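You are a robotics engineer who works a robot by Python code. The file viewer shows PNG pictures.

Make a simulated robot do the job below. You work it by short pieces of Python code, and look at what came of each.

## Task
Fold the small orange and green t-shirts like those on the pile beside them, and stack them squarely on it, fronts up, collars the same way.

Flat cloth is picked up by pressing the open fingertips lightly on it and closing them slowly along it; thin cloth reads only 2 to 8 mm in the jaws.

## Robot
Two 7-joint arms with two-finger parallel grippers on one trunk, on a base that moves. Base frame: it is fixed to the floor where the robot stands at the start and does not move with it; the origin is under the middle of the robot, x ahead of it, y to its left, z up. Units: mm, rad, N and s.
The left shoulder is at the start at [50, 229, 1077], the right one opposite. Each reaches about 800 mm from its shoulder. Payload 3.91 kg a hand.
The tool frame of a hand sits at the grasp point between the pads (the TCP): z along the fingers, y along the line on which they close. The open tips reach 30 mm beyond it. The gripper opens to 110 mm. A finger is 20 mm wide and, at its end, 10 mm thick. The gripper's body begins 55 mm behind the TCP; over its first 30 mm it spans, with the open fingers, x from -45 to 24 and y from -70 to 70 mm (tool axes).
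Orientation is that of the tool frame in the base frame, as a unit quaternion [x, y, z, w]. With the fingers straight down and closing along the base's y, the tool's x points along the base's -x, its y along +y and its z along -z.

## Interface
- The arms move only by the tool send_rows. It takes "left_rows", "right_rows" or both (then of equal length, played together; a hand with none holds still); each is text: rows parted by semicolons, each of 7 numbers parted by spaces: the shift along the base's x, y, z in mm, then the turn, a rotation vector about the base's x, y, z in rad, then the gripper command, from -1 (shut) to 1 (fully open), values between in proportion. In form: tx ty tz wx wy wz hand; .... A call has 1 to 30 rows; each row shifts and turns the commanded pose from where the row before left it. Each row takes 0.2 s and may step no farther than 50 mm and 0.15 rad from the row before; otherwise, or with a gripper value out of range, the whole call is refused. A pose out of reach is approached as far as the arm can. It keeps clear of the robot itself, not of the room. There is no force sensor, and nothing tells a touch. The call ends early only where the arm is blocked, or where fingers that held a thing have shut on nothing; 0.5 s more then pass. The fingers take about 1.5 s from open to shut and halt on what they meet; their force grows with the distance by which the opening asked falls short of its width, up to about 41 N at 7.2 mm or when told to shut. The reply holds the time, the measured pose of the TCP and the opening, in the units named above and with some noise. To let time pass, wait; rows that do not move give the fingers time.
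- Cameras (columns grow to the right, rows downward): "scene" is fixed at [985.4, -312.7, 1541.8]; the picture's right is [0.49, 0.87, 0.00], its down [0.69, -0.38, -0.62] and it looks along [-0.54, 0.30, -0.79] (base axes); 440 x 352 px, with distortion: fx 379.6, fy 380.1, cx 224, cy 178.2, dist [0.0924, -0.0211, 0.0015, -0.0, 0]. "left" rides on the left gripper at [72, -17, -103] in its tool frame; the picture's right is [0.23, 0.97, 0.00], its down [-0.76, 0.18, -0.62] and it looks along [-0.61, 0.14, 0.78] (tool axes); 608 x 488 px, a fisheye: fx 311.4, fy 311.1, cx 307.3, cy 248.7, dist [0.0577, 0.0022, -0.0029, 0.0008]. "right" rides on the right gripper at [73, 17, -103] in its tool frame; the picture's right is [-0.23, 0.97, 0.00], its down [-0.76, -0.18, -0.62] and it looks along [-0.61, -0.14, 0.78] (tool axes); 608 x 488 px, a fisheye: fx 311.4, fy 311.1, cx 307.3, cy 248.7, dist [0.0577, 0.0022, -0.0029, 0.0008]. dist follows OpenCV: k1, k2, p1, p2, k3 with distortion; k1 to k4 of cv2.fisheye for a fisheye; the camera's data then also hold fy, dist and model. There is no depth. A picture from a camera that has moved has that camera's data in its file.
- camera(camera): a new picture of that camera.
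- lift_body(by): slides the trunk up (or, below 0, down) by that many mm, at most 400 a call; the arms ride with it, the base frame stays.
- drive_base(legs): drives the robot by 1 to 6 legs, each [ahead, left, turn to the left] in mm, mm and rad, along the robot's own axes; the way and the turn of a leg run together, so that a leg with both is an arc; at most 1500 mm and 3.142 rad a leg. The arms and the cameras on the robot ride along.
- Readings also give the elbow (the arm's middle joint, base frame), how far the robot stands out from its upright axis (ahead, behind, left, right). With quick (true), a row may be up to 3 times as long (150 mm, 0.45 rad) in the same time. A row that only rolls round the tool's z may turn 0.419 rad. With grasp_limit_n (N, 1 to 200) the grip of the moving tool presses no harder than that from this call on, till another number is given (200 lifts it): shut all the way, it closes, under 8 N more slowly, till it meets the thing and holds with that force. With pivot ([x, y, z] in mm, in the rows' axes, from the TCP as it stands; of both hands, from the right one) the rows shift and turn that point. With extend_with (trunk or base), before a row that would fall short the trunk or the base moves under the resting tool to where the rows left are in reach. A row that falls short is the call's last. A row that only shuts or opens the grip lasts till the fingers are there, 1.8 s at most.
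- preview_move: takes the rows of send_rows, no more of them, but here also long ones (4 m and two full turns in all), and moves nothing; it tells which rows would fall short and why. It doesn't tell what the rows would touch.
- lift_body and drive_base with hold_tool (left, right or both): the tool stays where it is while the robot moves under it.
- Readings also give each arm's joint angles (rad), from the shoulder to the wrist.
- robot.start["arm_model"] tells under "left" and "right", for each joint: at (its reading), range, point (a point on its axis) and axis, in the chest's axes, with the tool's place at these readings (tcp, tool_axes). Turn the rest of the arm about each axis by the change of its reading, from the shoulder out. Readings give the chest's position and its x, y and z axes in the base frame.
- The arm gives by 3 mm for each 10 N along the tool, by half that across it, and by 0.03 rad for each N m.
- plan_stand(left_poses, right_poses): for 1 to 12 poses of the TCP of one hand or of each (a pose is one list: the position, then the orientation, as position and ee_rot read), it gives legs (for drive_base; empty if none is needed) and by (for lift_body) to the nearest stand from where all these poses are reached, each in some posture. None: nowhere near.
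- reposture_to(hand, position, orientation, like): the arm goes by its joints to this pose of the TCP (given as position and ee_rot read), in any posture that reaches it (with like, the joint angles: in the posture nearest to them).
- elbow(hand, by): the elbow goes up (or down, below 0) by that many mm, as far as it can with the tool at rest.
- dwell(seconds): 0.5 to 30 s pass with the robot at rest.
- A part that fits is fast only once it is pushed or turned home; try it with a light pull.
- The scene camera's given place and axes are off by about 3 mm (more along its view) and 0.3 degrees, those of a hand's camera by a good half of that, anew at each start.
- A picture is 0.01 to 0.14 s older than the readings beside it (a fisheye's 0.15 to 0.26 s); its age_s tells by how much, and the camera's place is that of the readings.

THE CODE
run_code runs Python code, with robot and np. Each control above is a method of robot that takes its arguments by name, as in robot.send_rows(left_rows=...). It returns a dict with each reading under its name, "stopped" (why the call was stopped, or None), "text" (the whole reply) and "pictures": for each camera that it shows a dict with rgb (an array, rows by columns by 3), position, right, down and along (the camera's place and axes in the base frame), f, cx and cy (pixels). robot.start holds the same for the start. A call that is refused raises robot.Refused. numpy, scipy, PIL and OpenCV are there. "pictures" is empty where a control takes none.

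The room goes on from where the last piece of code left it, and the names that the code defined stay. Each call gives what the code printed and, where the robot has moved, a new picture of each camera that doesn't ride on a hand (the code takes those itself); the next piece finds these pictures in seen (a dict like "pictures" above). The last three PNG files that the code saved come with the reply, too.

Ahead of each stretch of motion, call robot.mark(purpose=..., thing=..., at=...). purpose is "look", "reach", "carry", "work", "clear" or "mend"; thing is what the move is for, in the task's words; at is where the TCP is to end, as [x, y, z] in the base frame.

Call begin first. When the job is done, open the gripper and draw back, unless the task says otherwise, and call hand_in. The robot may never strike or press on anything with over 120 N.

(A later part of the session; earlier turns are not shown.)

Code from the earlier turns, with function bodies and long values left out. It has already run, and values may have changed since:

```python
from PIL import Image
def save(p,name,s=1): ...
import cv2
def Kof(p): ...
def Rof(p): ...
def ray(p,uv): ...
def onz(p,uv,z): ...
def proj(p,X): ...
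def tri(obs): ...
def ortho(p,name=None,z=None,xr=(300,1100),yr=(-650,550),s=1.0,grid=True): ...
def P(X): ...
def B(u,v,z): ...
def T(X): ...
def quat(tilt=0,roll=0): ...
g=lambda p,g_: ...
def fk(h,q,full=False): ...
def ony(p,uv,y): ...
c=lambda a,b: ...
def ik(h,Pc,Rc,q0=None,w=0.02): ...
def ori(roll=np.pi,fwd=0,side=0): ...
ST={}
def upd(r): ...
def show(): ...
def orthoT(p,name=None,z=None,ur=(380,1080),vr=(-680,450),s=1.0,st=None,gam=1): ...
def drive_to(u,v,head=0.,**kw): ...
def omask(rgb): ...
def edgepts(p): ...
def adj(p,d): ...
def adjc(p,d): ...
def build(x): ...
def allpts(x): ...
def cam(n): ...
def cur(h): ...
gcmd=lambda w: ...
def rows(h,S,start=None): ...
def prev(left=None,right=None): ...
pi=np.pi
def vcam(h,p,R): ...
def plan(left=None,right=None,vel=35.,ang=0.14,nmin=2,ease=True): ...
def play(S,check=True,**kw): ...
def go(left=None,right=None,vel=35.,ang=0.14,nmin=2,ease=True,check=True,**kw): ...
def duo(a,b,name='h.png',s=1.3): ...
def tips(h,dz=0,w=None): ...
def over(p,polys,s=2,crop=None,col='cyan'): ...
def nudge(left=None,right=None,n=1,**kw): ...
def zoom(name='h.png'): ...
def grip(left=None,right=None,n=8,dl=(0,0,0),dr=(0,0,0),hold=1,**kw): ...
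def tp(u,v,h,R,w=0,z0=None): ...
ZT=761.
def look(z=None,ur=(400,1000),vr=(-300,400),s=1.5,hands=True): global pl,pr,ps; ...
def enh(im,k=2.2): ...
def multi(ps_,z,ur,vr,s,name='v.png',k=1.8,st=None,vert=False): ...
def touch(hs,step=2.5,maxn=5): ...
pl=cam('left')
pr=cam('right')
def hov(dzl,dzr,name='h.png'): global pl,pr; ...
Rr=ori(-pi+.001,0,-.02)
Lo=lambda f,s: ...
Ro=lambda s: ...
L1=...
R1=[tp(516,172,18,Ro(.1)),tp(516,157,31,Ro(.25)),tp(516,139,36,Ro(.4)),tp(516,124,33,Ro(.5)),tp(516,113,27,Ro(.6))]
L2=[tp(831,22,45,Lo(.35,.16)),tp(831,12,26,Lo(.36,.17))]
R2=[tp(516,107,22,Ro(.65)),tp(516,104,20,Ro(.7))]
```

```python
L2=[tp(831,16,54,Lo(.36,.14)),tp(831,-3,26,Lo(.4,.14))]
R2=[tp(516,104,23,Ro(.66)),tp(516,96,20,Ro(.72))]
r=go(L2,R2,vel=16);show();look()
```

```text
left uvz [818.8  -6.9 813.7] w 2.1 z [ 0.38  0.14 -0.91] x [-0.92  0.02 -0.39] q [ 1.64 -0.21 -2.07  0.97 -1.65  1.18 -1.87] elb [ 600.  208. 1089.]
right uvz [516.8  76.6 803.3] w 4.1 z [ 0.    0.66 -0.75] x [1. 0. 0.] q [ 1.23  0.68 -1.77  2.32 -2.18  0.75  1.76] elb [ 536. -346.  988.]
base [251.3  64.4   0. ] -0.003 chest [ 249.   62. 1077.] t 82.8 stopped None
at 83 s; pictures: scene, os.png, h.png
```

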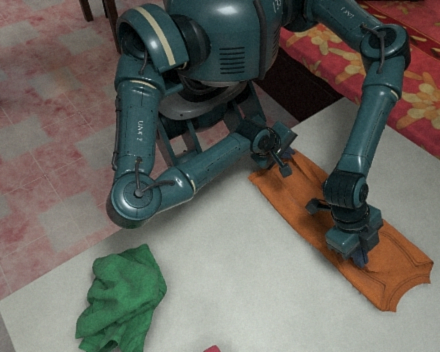

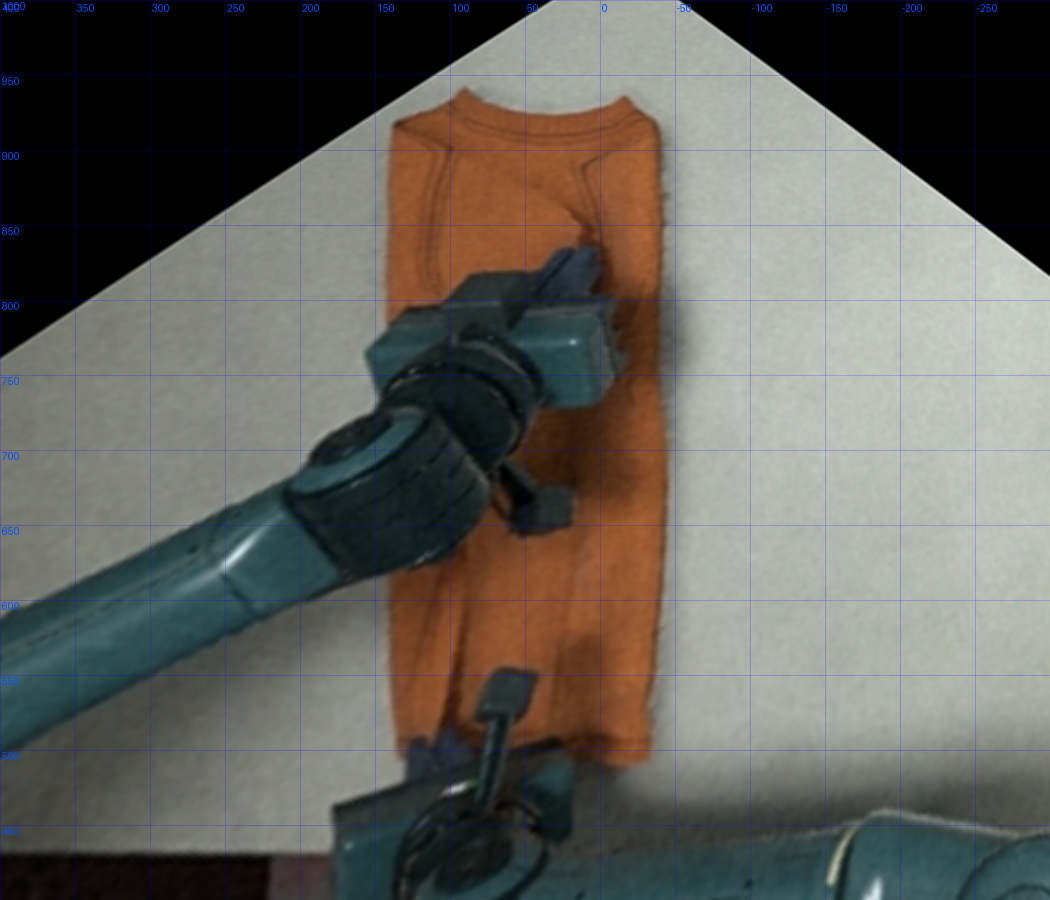

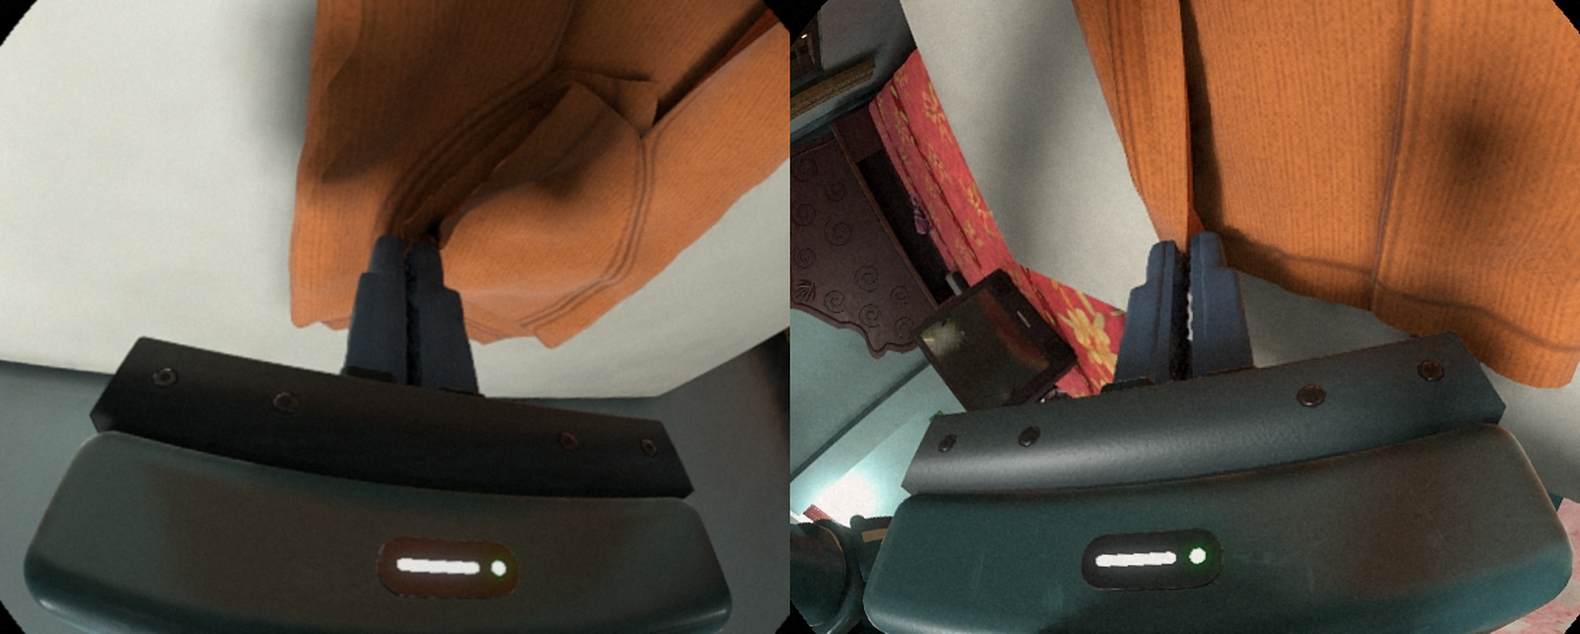

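```python
L=[tp(831,-5,27,Lo(.4,.14),20),tp(828,-22,38,Lo(.42,.1),24),tp(790,-10,95,Lo(.3,0),36)]
R=[tp(516,94,22,Ro(.72),20),tp(516,68,26,Ro(.7),24),tp(530,20,70,Ro(.4),36)]
robot.mark(purpose='clear',thing='orange t-shirt',at=list(B(*L[-1][0])))
r=go(L,R,vel=[1.2,12,28]);show();look()
```

```text
left uvz [781.5 -10.2 885.7] w 34.5 z [ 0.29 -0.   -0.96] x [-0.96  0.   -0.29] q [ 1.8  -0.06 -1.94  1.23 -1.51  1.2  -1.86] elb [ 601.  253. 1141.]
right uvz [529.4   8.5 858.7] w 36.6 z [-0.    0.39 -0.92] x [ 1. -0. -0.] q [ 1.54  0.75 -1.73  2.41 -1.76  1.07  1.68] elb [ 539. -364. 1067.]
base [251.3  64.4   0. ] -0.003 chest [ 249.   62. 1077.] t 85.4 stopped None
at 85 s; pictures: scene, os.png, h.png
```

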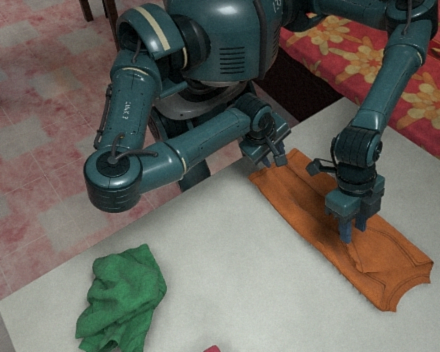

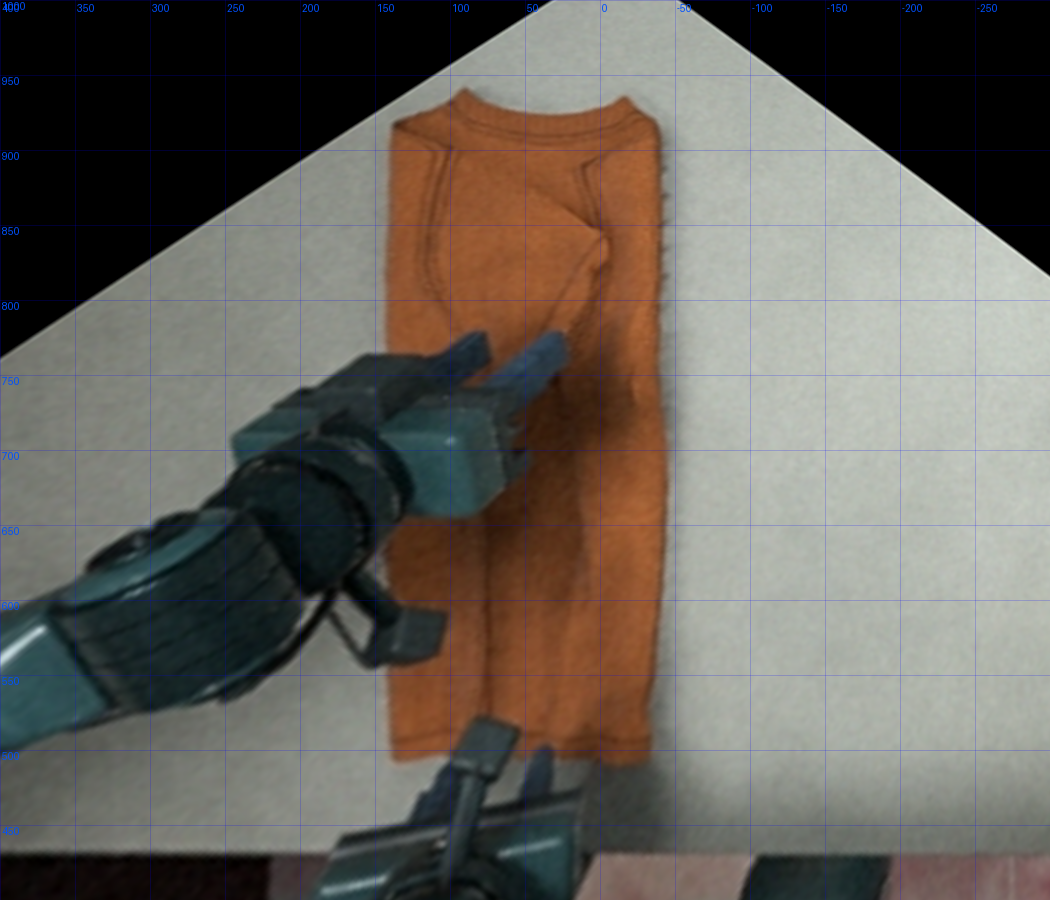

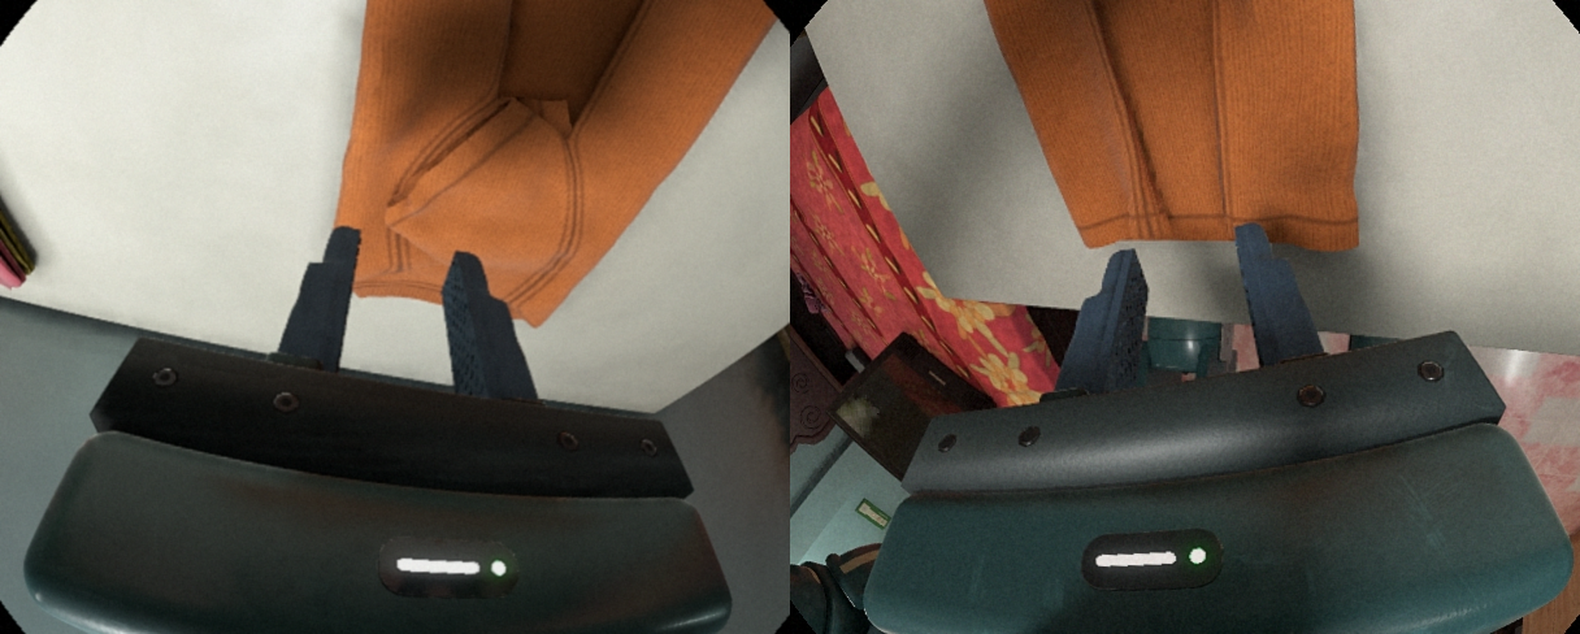

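```python
LO=lambda f=0,s=-.35: ori(pi/2,f,s)
RO=lambda f=0,s=.35: ori(-pi/2,f,s)
L=[tp(660,130,100,ori(.75,.15,-.2),34),tp(560,150,75,ori(1.35,.03,-.33),31),tp(516,120,36,LO(),30)]
R=[tp(530,-15,75,ori(-2.4,0,.38),34),tp(522,-22,60,ori(-1.8,0,.36),31),tp(516,-15,36,RO(),30)]
robot.mark(purpose='reach',thing='orange t-shirt, hem corners',at=list(B(*L[-1][0])))
r=go(L,R,vel=32);show();hov(-31,-31);ps=cam('scene')
```

```text
left uvz [516.5 130.8 824. ] w 31.5 z [ 0.   -0.34 -0.94] x [-0.   -0.94  0.34] q [ 1.73  0.7  -2.05  2.44 -1.87  0.9   0.22] elb [ 548.  477. 1105.]
right uvz [516.1 -25.7 825. ] w 30.6 z [ 0.    0.34 -0.94] x [-0.    0.94  0.34] q [ 1.57  0.83 -1.9   2.46 -1.86  1.01  0.09] elb [ 521. -385. 1069.]
base [251.3  64.4   0. ] -0.003 chest [ 249.   62. 1075.] t 89.3 stopped None
at 89 s; pictures: scene, h.png
```

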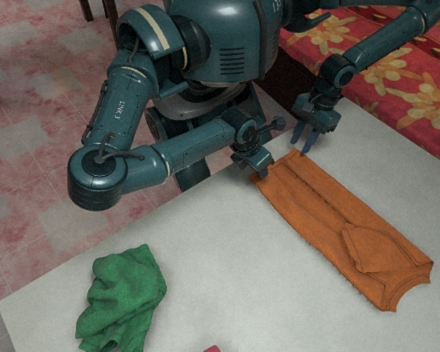

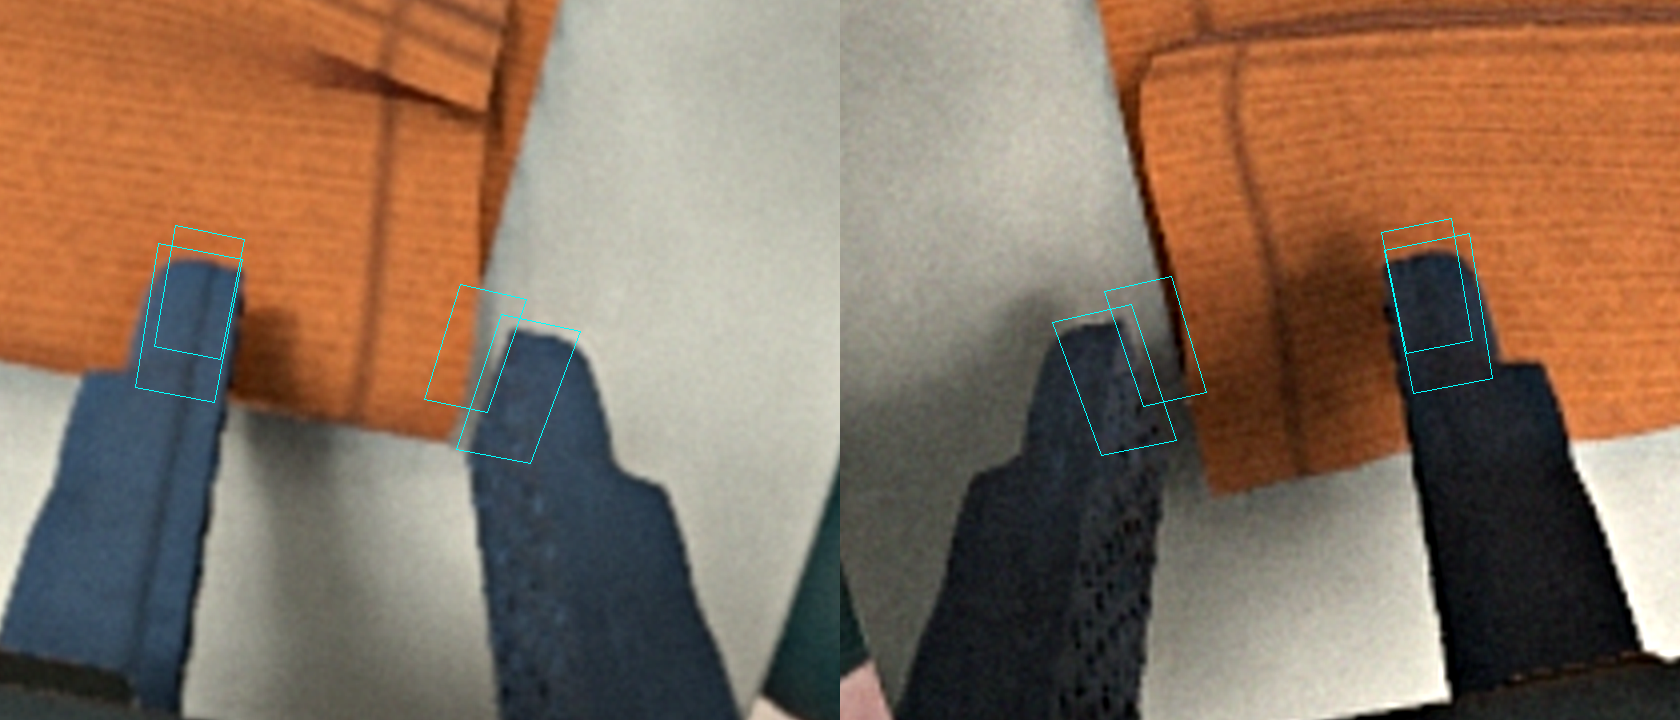

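```python
nudge(left=(3,-2,-28),right=(5,0,-29),n=3);print(ST['left_position'],ST['right_position'])
lag=touch(['left','right'],3)
r=grip(0,0,n=7,dl=(10,0,min(0,lag['left']-3)),dr=(10,0,min(0,lag['right']-3)));show();hov(0,0)
```

```text
[495.4, 202.5, 795.9] [519.4, 49.9, 795.7]
{'left': (794.7, 1.8), 'right': (793.4, 0.7)}
{'left': (794.8, 1.8), 'right': (792.6, 2.9)}
left uvz [528.2 128.3 793.7] w 2.5 z [ 0.   -0.34 -0.94] x [ 0.   -0.94  0.34] q [ 1.66  0.67 -2.1   2.36 -1.95  0.85  0.2 ] elb [ 554.  470. 1089.]
right uvz [529.5 -25.4 792.5] w 2.3 z [-0.    0.35 -0.94] x [-0.01  0.94  0.35] q [ 1.49  0.81 -1.94  2.37 -1.94  0.96  0.04] elb [ 523. -380. 1053.]
base [251.3  64.4   0. ] -0.003 chest [ 249.   62. 1078.] t 93.9 stopped None
at 94 s; pictures: scene, h.png
```

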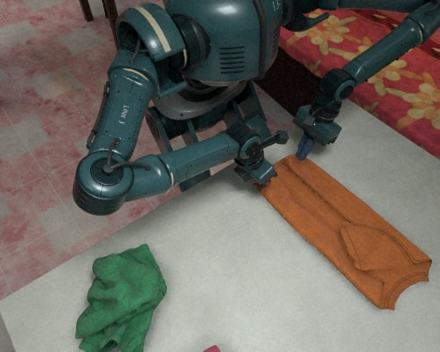

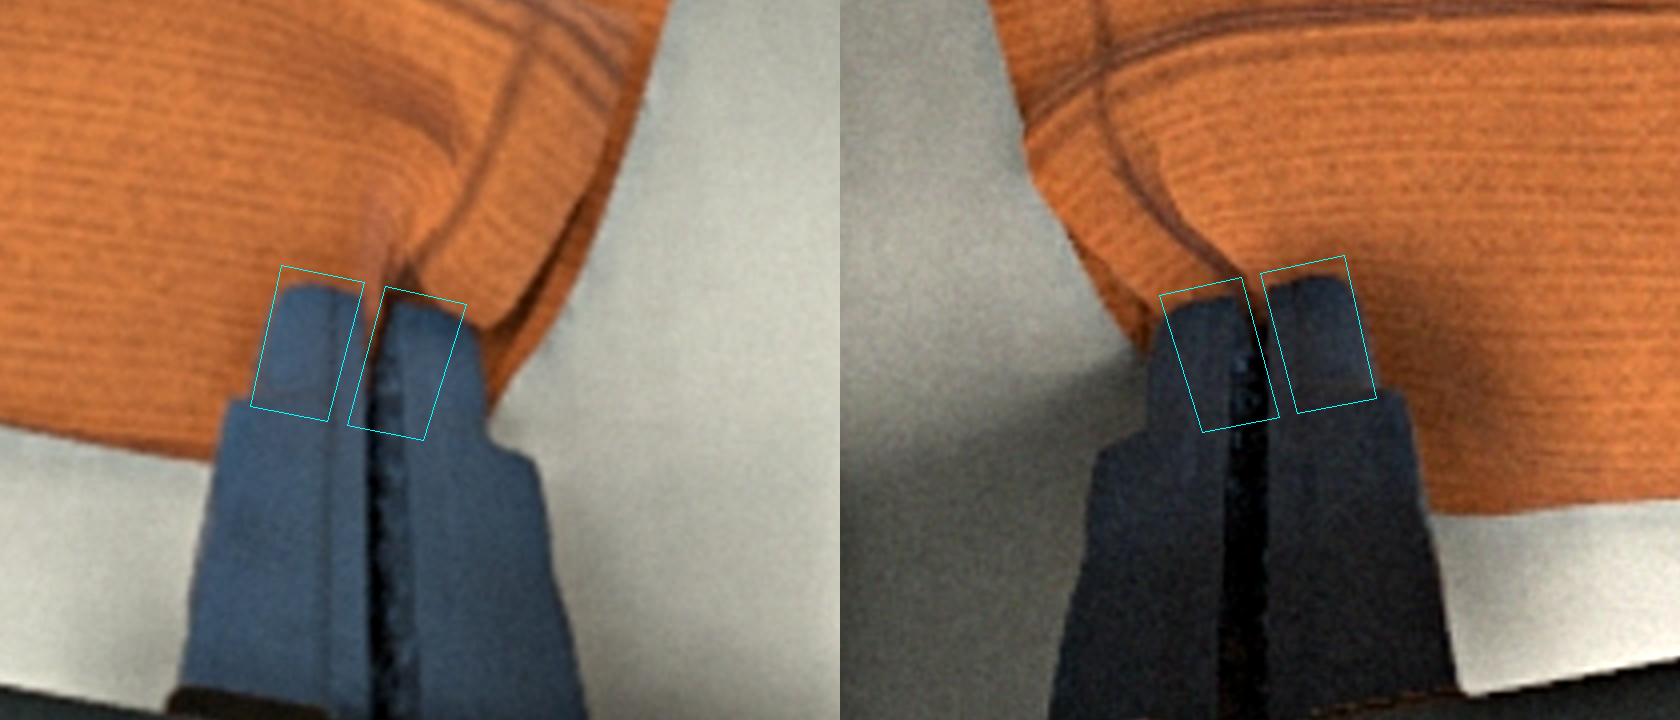

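```python
L=[tp(535,123,32,LO()),tp(552,128,70,LO())]
R=[tp(535,-20,32,RO()),tp(552,-26,70,RO())]
robot.mark(purpose='work',thing='orange t-shirt, fold in half',at=list(B(880,130,812)))
r=go(L,R,vel=18);show();look()
```

```text
left uvz [553.3 138.3 857.2] w 2.5 z [-0.   -0.34 -0.94] x [ 0.01 -0.94  0.34] q [ 1.83  0.74 -2.01  2.35 -1.62  0.91  0.01] elb [ 535.  488. 1131.]
right uvz [553.7 -36.8 857.3] w 2.2 z [ 0.    0.34 -0.94] x [0.   0.94 0.34] q [ 1.65  0.88 -1.82  2.37 -1.65  1.05 -0.09] elb [ 510. -395. 1088.]
base [251.3  64.4   0. ] -0.003 chest [ 249.   62. 1078.] t 95.8 stopped None
at 96 s; pictures: scene, os.png, h.png
```

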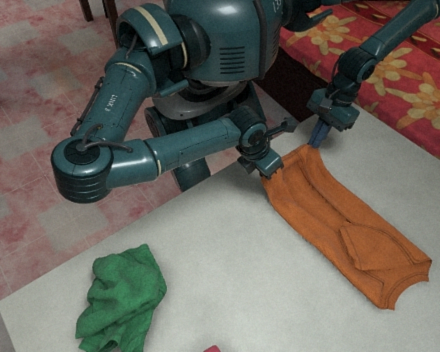

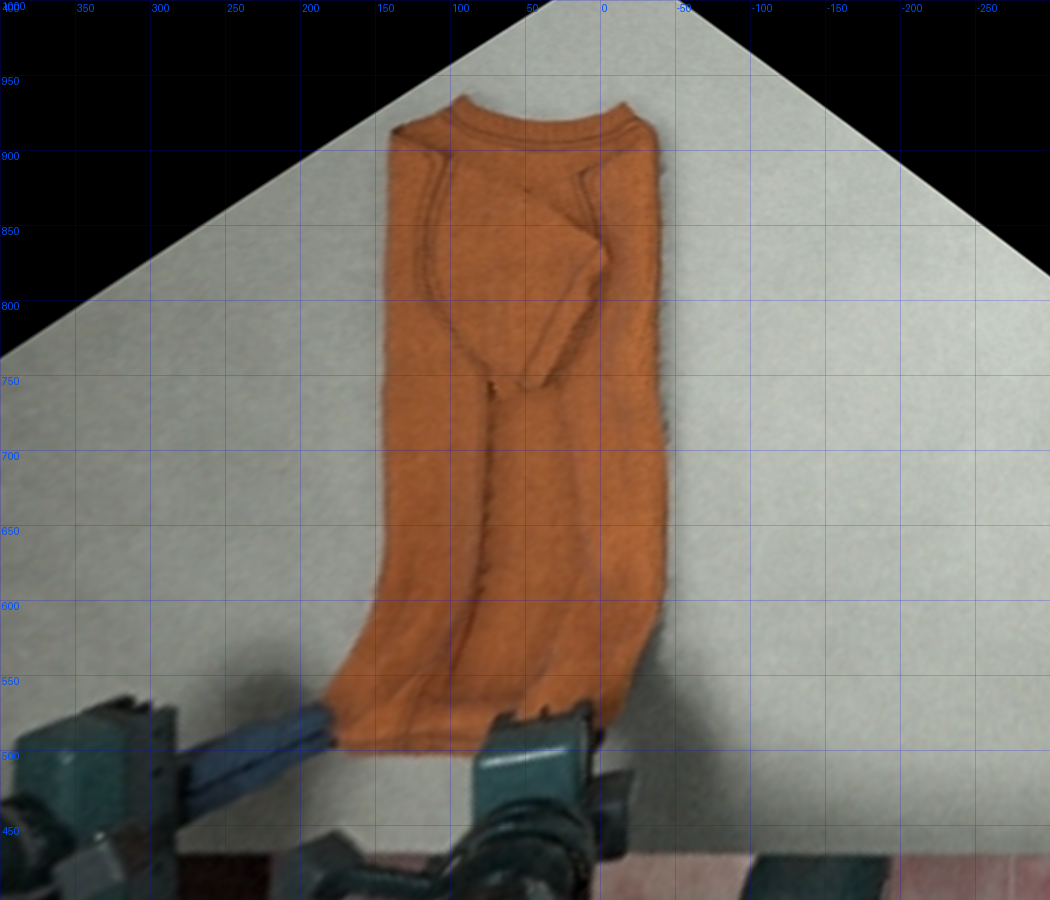

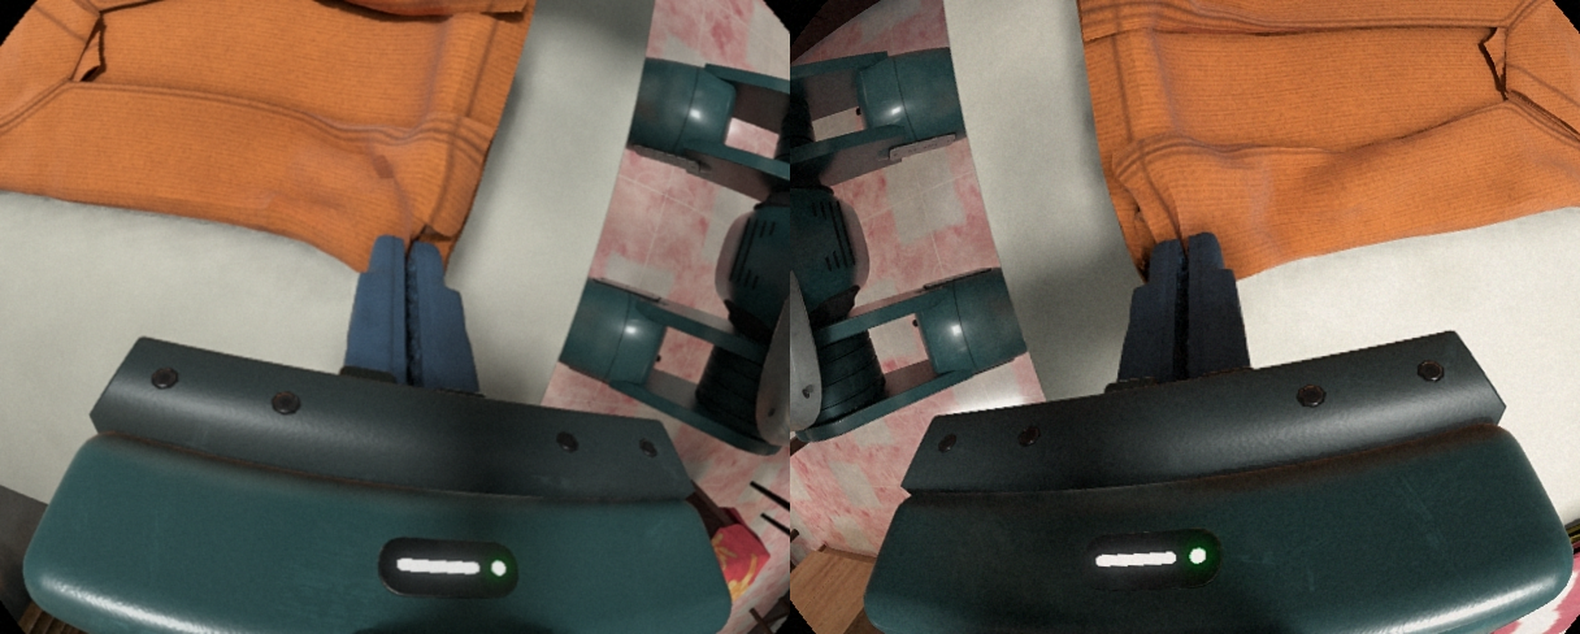

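```python
L=[tp(615,130,135,LO()),tp(705,131,168,LO()),tp(795,131,138,LO(.1)),tp(850,131,82,LO(.17))]
R=[tp(615,-29,135,RO()),tp(705,-31,168,RO()),tp(795,-31,138,RO(.1)),tp(850,-31,82,RO(.17))]
print(prev(L+[tp(885,131,30,LO(.25))],R+[tp(885,-31,30,RO(.25))]))
r=go(L,R,vel=24);show();look()
```

```text
every row is in reach
left uvz [845.7 141.1 870.4] w 2.5 z [ 0.16 -0.34 -0.92] x [-0.04 -0.94  0.34] q [ 1.67  0.42 -1.85  1.22 -1.25  1.02 -0.86] elb [ 590.  399. 1100.]
right uvz [844.8 -40.3 870. ] w 2.2 z [ 0.17  0.33 -0.93] x [-0.03  0.94  0.33] q [ 1.58  0.48 -1.7   1.25 -1.38  1.1  -0.86] elb [ 582. -295. 1078.]
base [251.3  64.4   0. ] -0.003 chest [ 249.   62. 1077.] t 99.5 stopped None
at 101 s; pictures: scene, os.png, h.png
```

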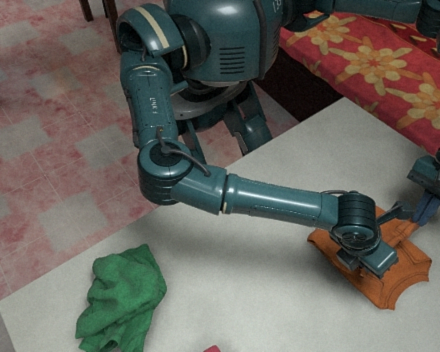

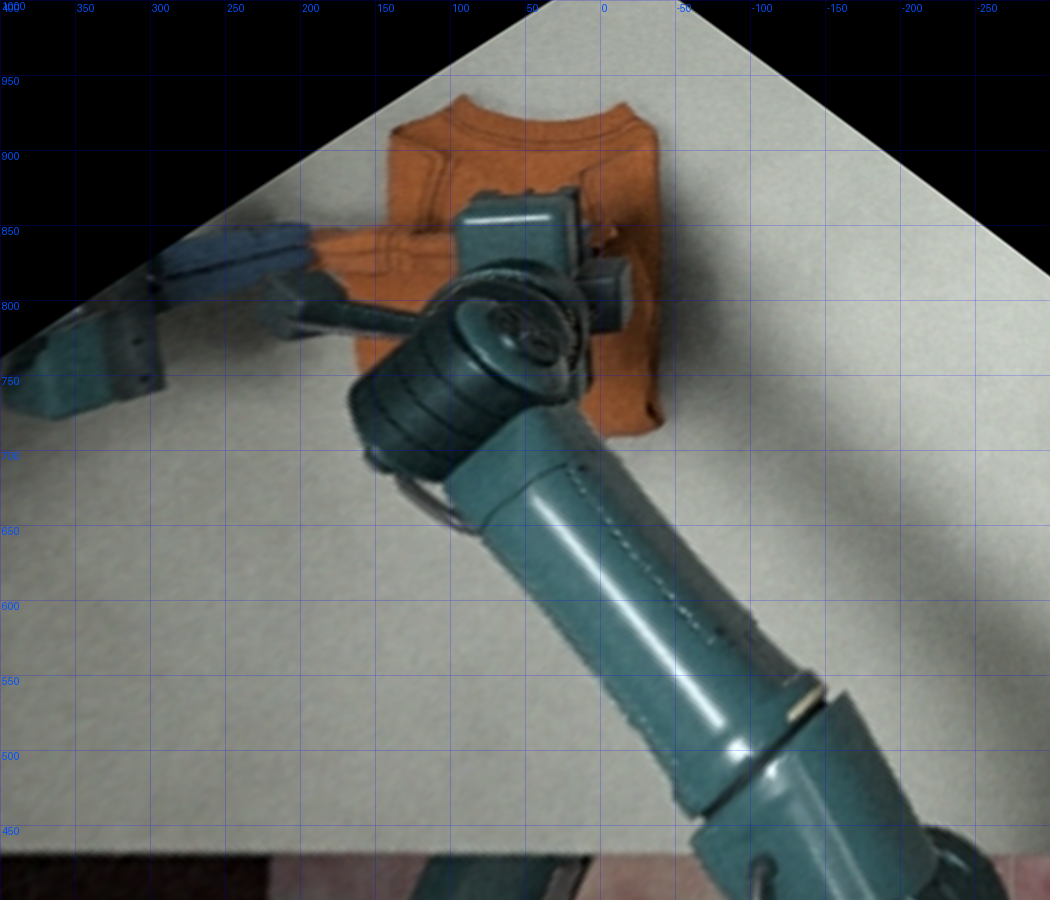

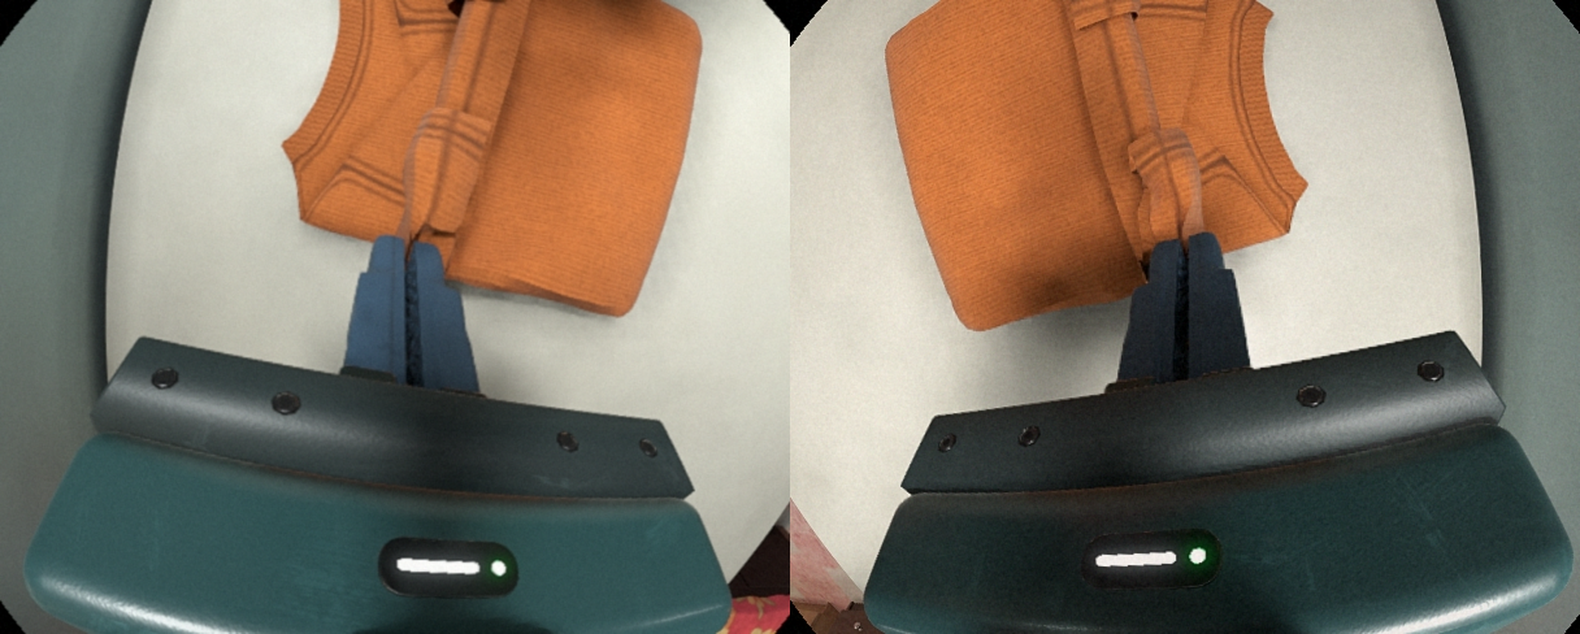

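```python
L=[tp(872,130,50,LO(.2)),tp(882,129,30,LO(.22)),tp(884,129,30,LO(.22),22),tp(896,131,42,LO(.28),26)]
R=[tp(872,-30,50,RO(.2)),tp(882,-29,30,RO(.22)),tp(884,-29,30,RO(.22),22),tp(896,-31,42,RO(.28),26)]
r=go(L,R,vel=[18,12,1,8]);show();look()
```

```text
left uvz [887.2 141.4 830.4] w 25.7 z [ 0.27 -0.34 -0.9 ] x [-0.04 -0.94  0.34] q [ 1.57  0.35 -1.85  1.05 -1.31  0.89 -0.93] elb [ 598.  377. 1071.]
right uvz [887.6 -42.  830.7] w 25.9 z [ 0.27  0.34 -0.9 ] x [-0.05  0.94  0.34] q [ 1.49  0.4  -1.69  1.06 -1.43  0.97 -0.97] elb [ 590. -272. 1052.]
base [251.3  64.4   0. ] -0.003 chest [ 249.   62. 1077.] t 103.2 stopped None
at 104 s; pictures: scene, os.png, h.png
```

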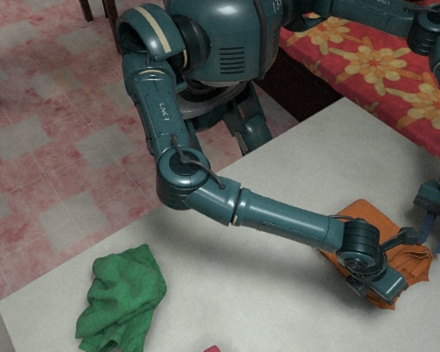

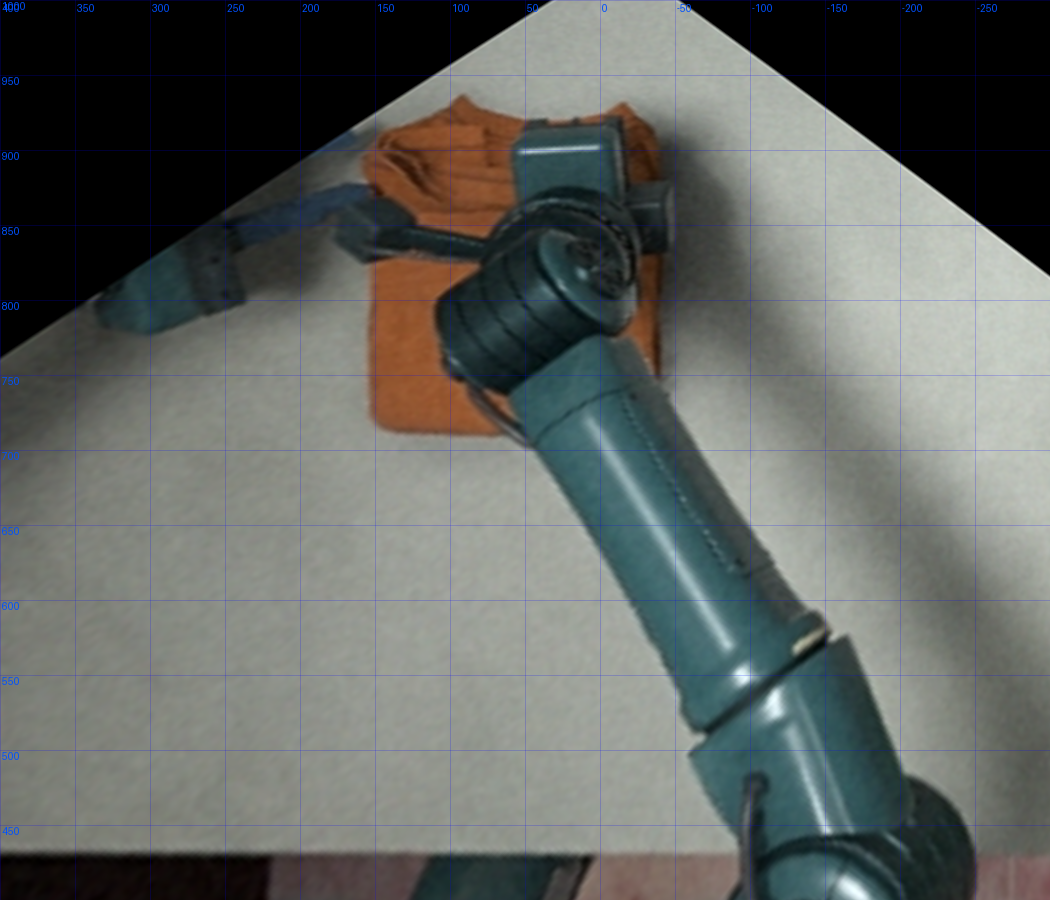

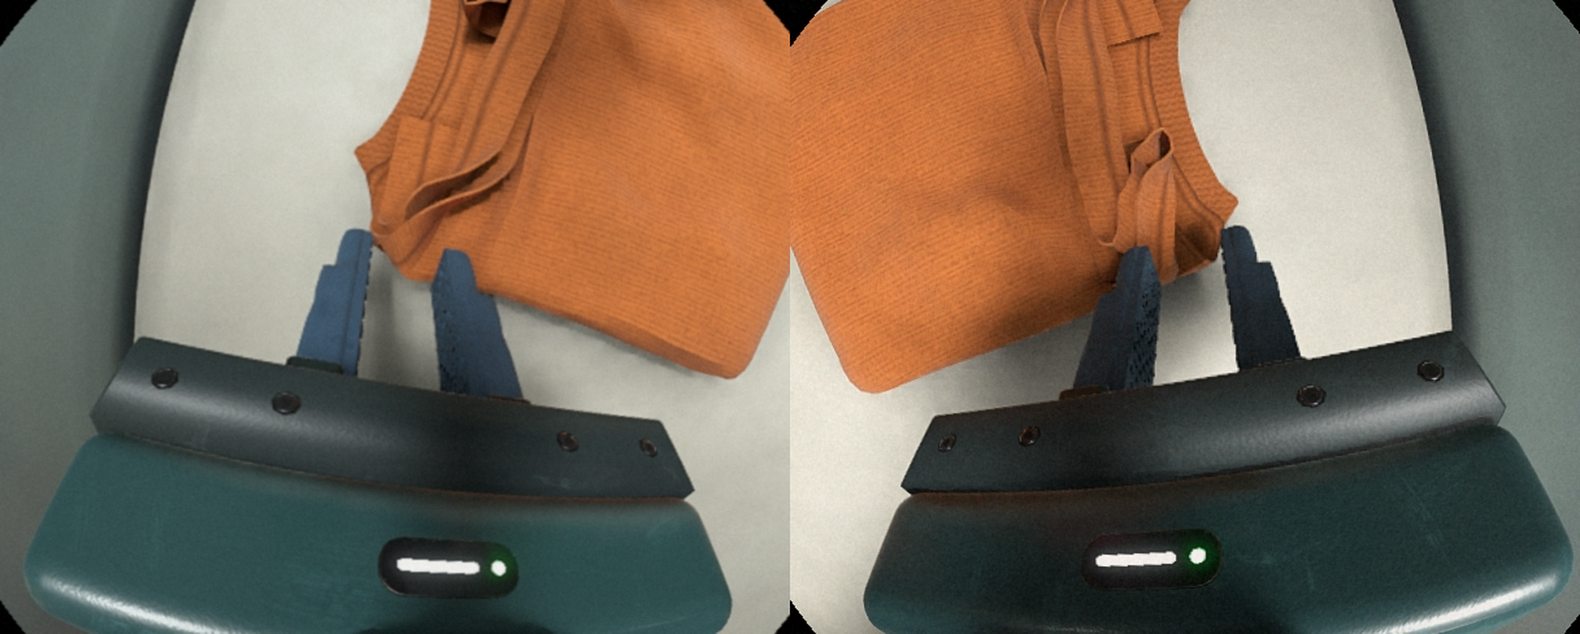

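```python
def sweep(pa,pb,ur,vr,zs,s=2.,win=9):
    "plane-sweep stereo; returns heights above the table on a u,v grid"
    def g(p,z):
        a=orthoT(p,None,z=z,ur=ur,vr=vr,s=s).astype(np.float32).sum(2);m=a>0
        a=np.log(a+20);a=cv2.GaussianBlur(a,(0,0),.9)-cv2.GaussianBlur(a,(0,0),4);return a,m
    C=[]
    for z in zs:
        (a,ma),(b,mb)=g(pa,z),g(pb,z);f=lambda x: cv2.GaussianBlur(x,(0,0),win)
        C.append(np.where(ma&mb,f(a*b)/np.sqrt(f(a*a)*f(b*b)+1e-9),-1))
    C=np.array(C);return np.array(zs)[C.argmax(0)]-ZT,C.max(0)
def grid(Hh,Cc,ur,vr,s,st=15,th=.4):
    print('u\\v '+' '.join('%4d'%v for v in range(vr[1]-st,vr[0],-st)))
    for u in range(ur[1]-st,ur[0],-st):
        print('%4d'%u,' '.join(('%4d'%Hh[int((ur[1]-u)*s),int((vr[1]-v)*s)]) if Cc[int((ur[1]-u)*s),int((vr[1]-v)*s)]>th else '   .' for v in range(vr[1]-st,vr[0],-st)))
ur,vr=(700,950),(-60,165)
Hh,Cc=sweep(pl,pr,ur,vr,np.arange(755,815,1.5));grid(Hh,Cc,ur,vr,2.)
multi([pl,pr],782,ur,vr,3.5,k=1.6)
print(T(pl['position']),T(pr['position']))
```

```text
u\v  150  135  120  105   90   75   60   45   30   15    0  -15  -30  -45
 935    .    .    .    .    .   -6   -3   -4   -6    .    .    .    .    .
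 920    .    .    .    .    .    .   -4    1   -4    .    .    .    .    .
 905    .    .    .    .    .    0   -3    1   -4    .    .    .    .    .
 890    .    .    .    .    .    7    0   10    .    .    .    .    .    .
 875    .    .    .    .    .    .   24   19   18    7    .    .    .    .
 860    .    .    .    .    .   12   13   22   19    7    .    .    .    .
 845    .    .    .    .    .    7    4    4    4    .    .    .    .    .
 830    .    .    .    .    .   10    .    4    4    .    .    .    .    .
 815    .    .    .    .   15    .    4    4    4    .    .    .    .    .
 800    .    .    .    .    .    .    .    3    .    .   16    .    .    .
 785    .    .    .   10   12    .    3    3    .    .    .    .    .    .
 770    .    .    .    .    .    .    .    .    .    .    .    .    .    .
 755    .    .    .    .    .    .    .    .    .    .    .    .    .    .
 740    .    .    .    .    .    .    .    .    .    .    .    .    .    .
 725    .    .    .    .    .    .    .    .    .    .    .    .    .    .
 710    .    .    .    .    .    .    .    .    .    .    .    .    .    .
[872.85504782 109.50509349 953.        ] [872.2103396  -10.57419012 952.2       ]
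at 104 s; pictures: v.png
```

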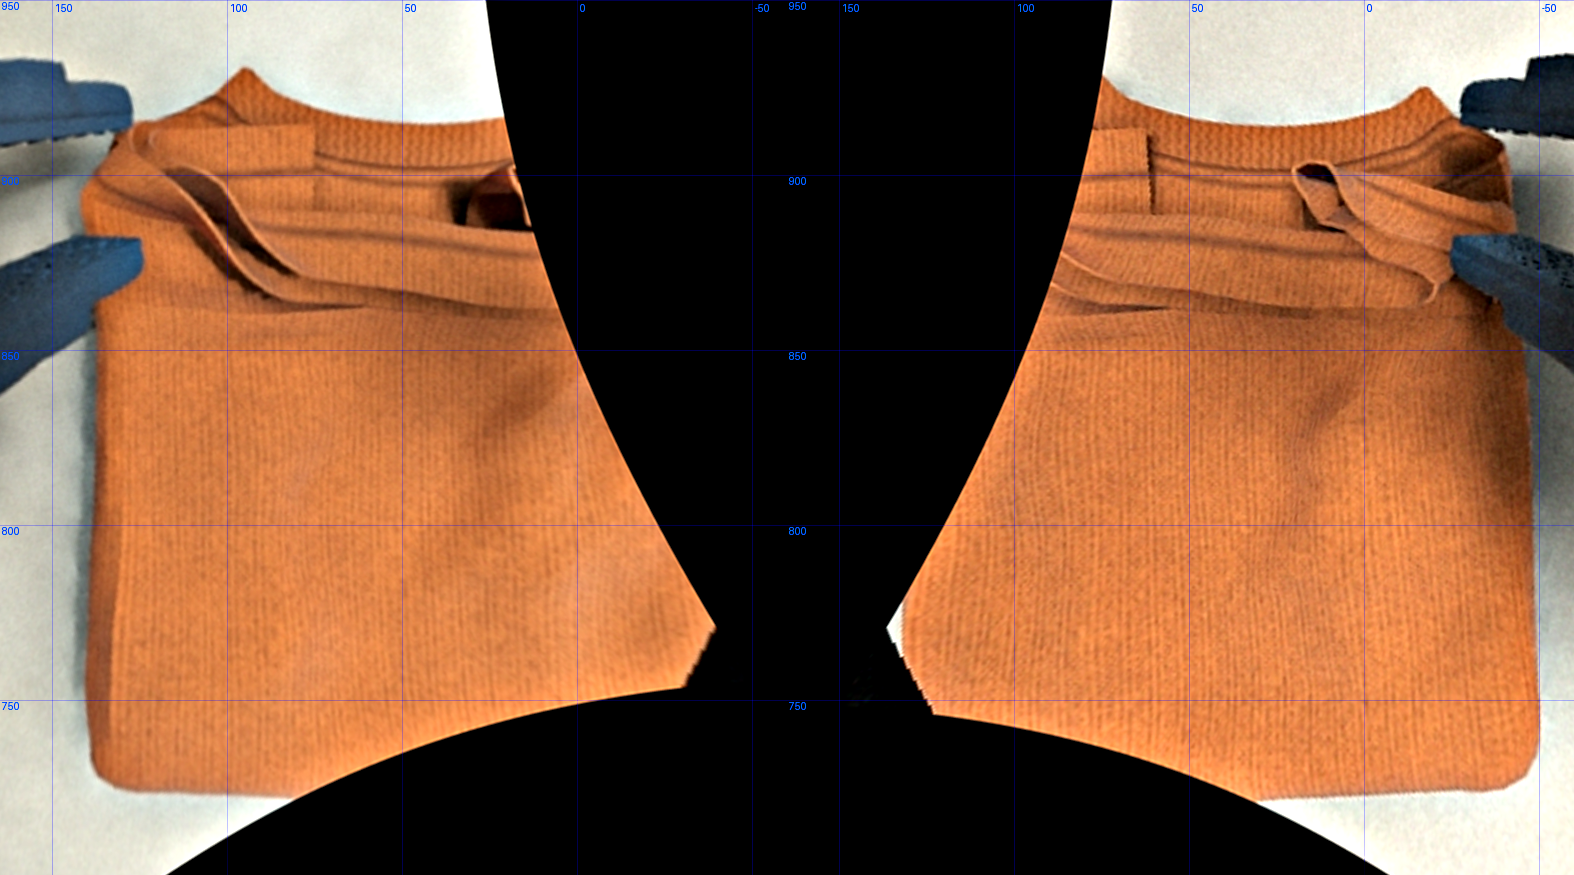

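```python
L=[tp(880,165,75,LO(.25),30),tp(810,290,110,LO(.1),40),tp(760,300,110,LO(),44)]
R=[tp(880,-30,78,ori(-1.3,.25,.25),45),tp(835,35,75,ori(-.45,.05,.05),95),tp(820,48,40,ori(0,0,0),110)]
robot.mark(purpose='reach',thing='orange t-shirt, middle of the packet',at=list(B(820,48,805)))
r=go(L,R,vel=30);show();look();Image.fromarray(over(pr,tips('right')+tips('right',-25),2)).save('r.png')
```

```text
left uvz [760.2 310.2 899.1] w 42.7 z [ 0.   -0.34 -0.94] x [ 0.   -0.94  0.34] q [ 1.75  0.92 -1.84  1.53 -1.16  1.26 -1.04] elb [ 502.  525. 1111.]
right uvz [820.6  48.2 830.3] w 108.1 z [ 0.    0.01 -1.  ] x [-1. -0. -0.] q [ 1.55  0.04 -1.78  0.9  -1.45  1.39 -2.29] elb [ 609. -162. 1070.]
base [251.3  64.4   0. ] -0.003 chest [ 249.   62. 1079.] t 106.7 stopped None
at 107 s; pictures: scene, os.png, h.png, r.png
```

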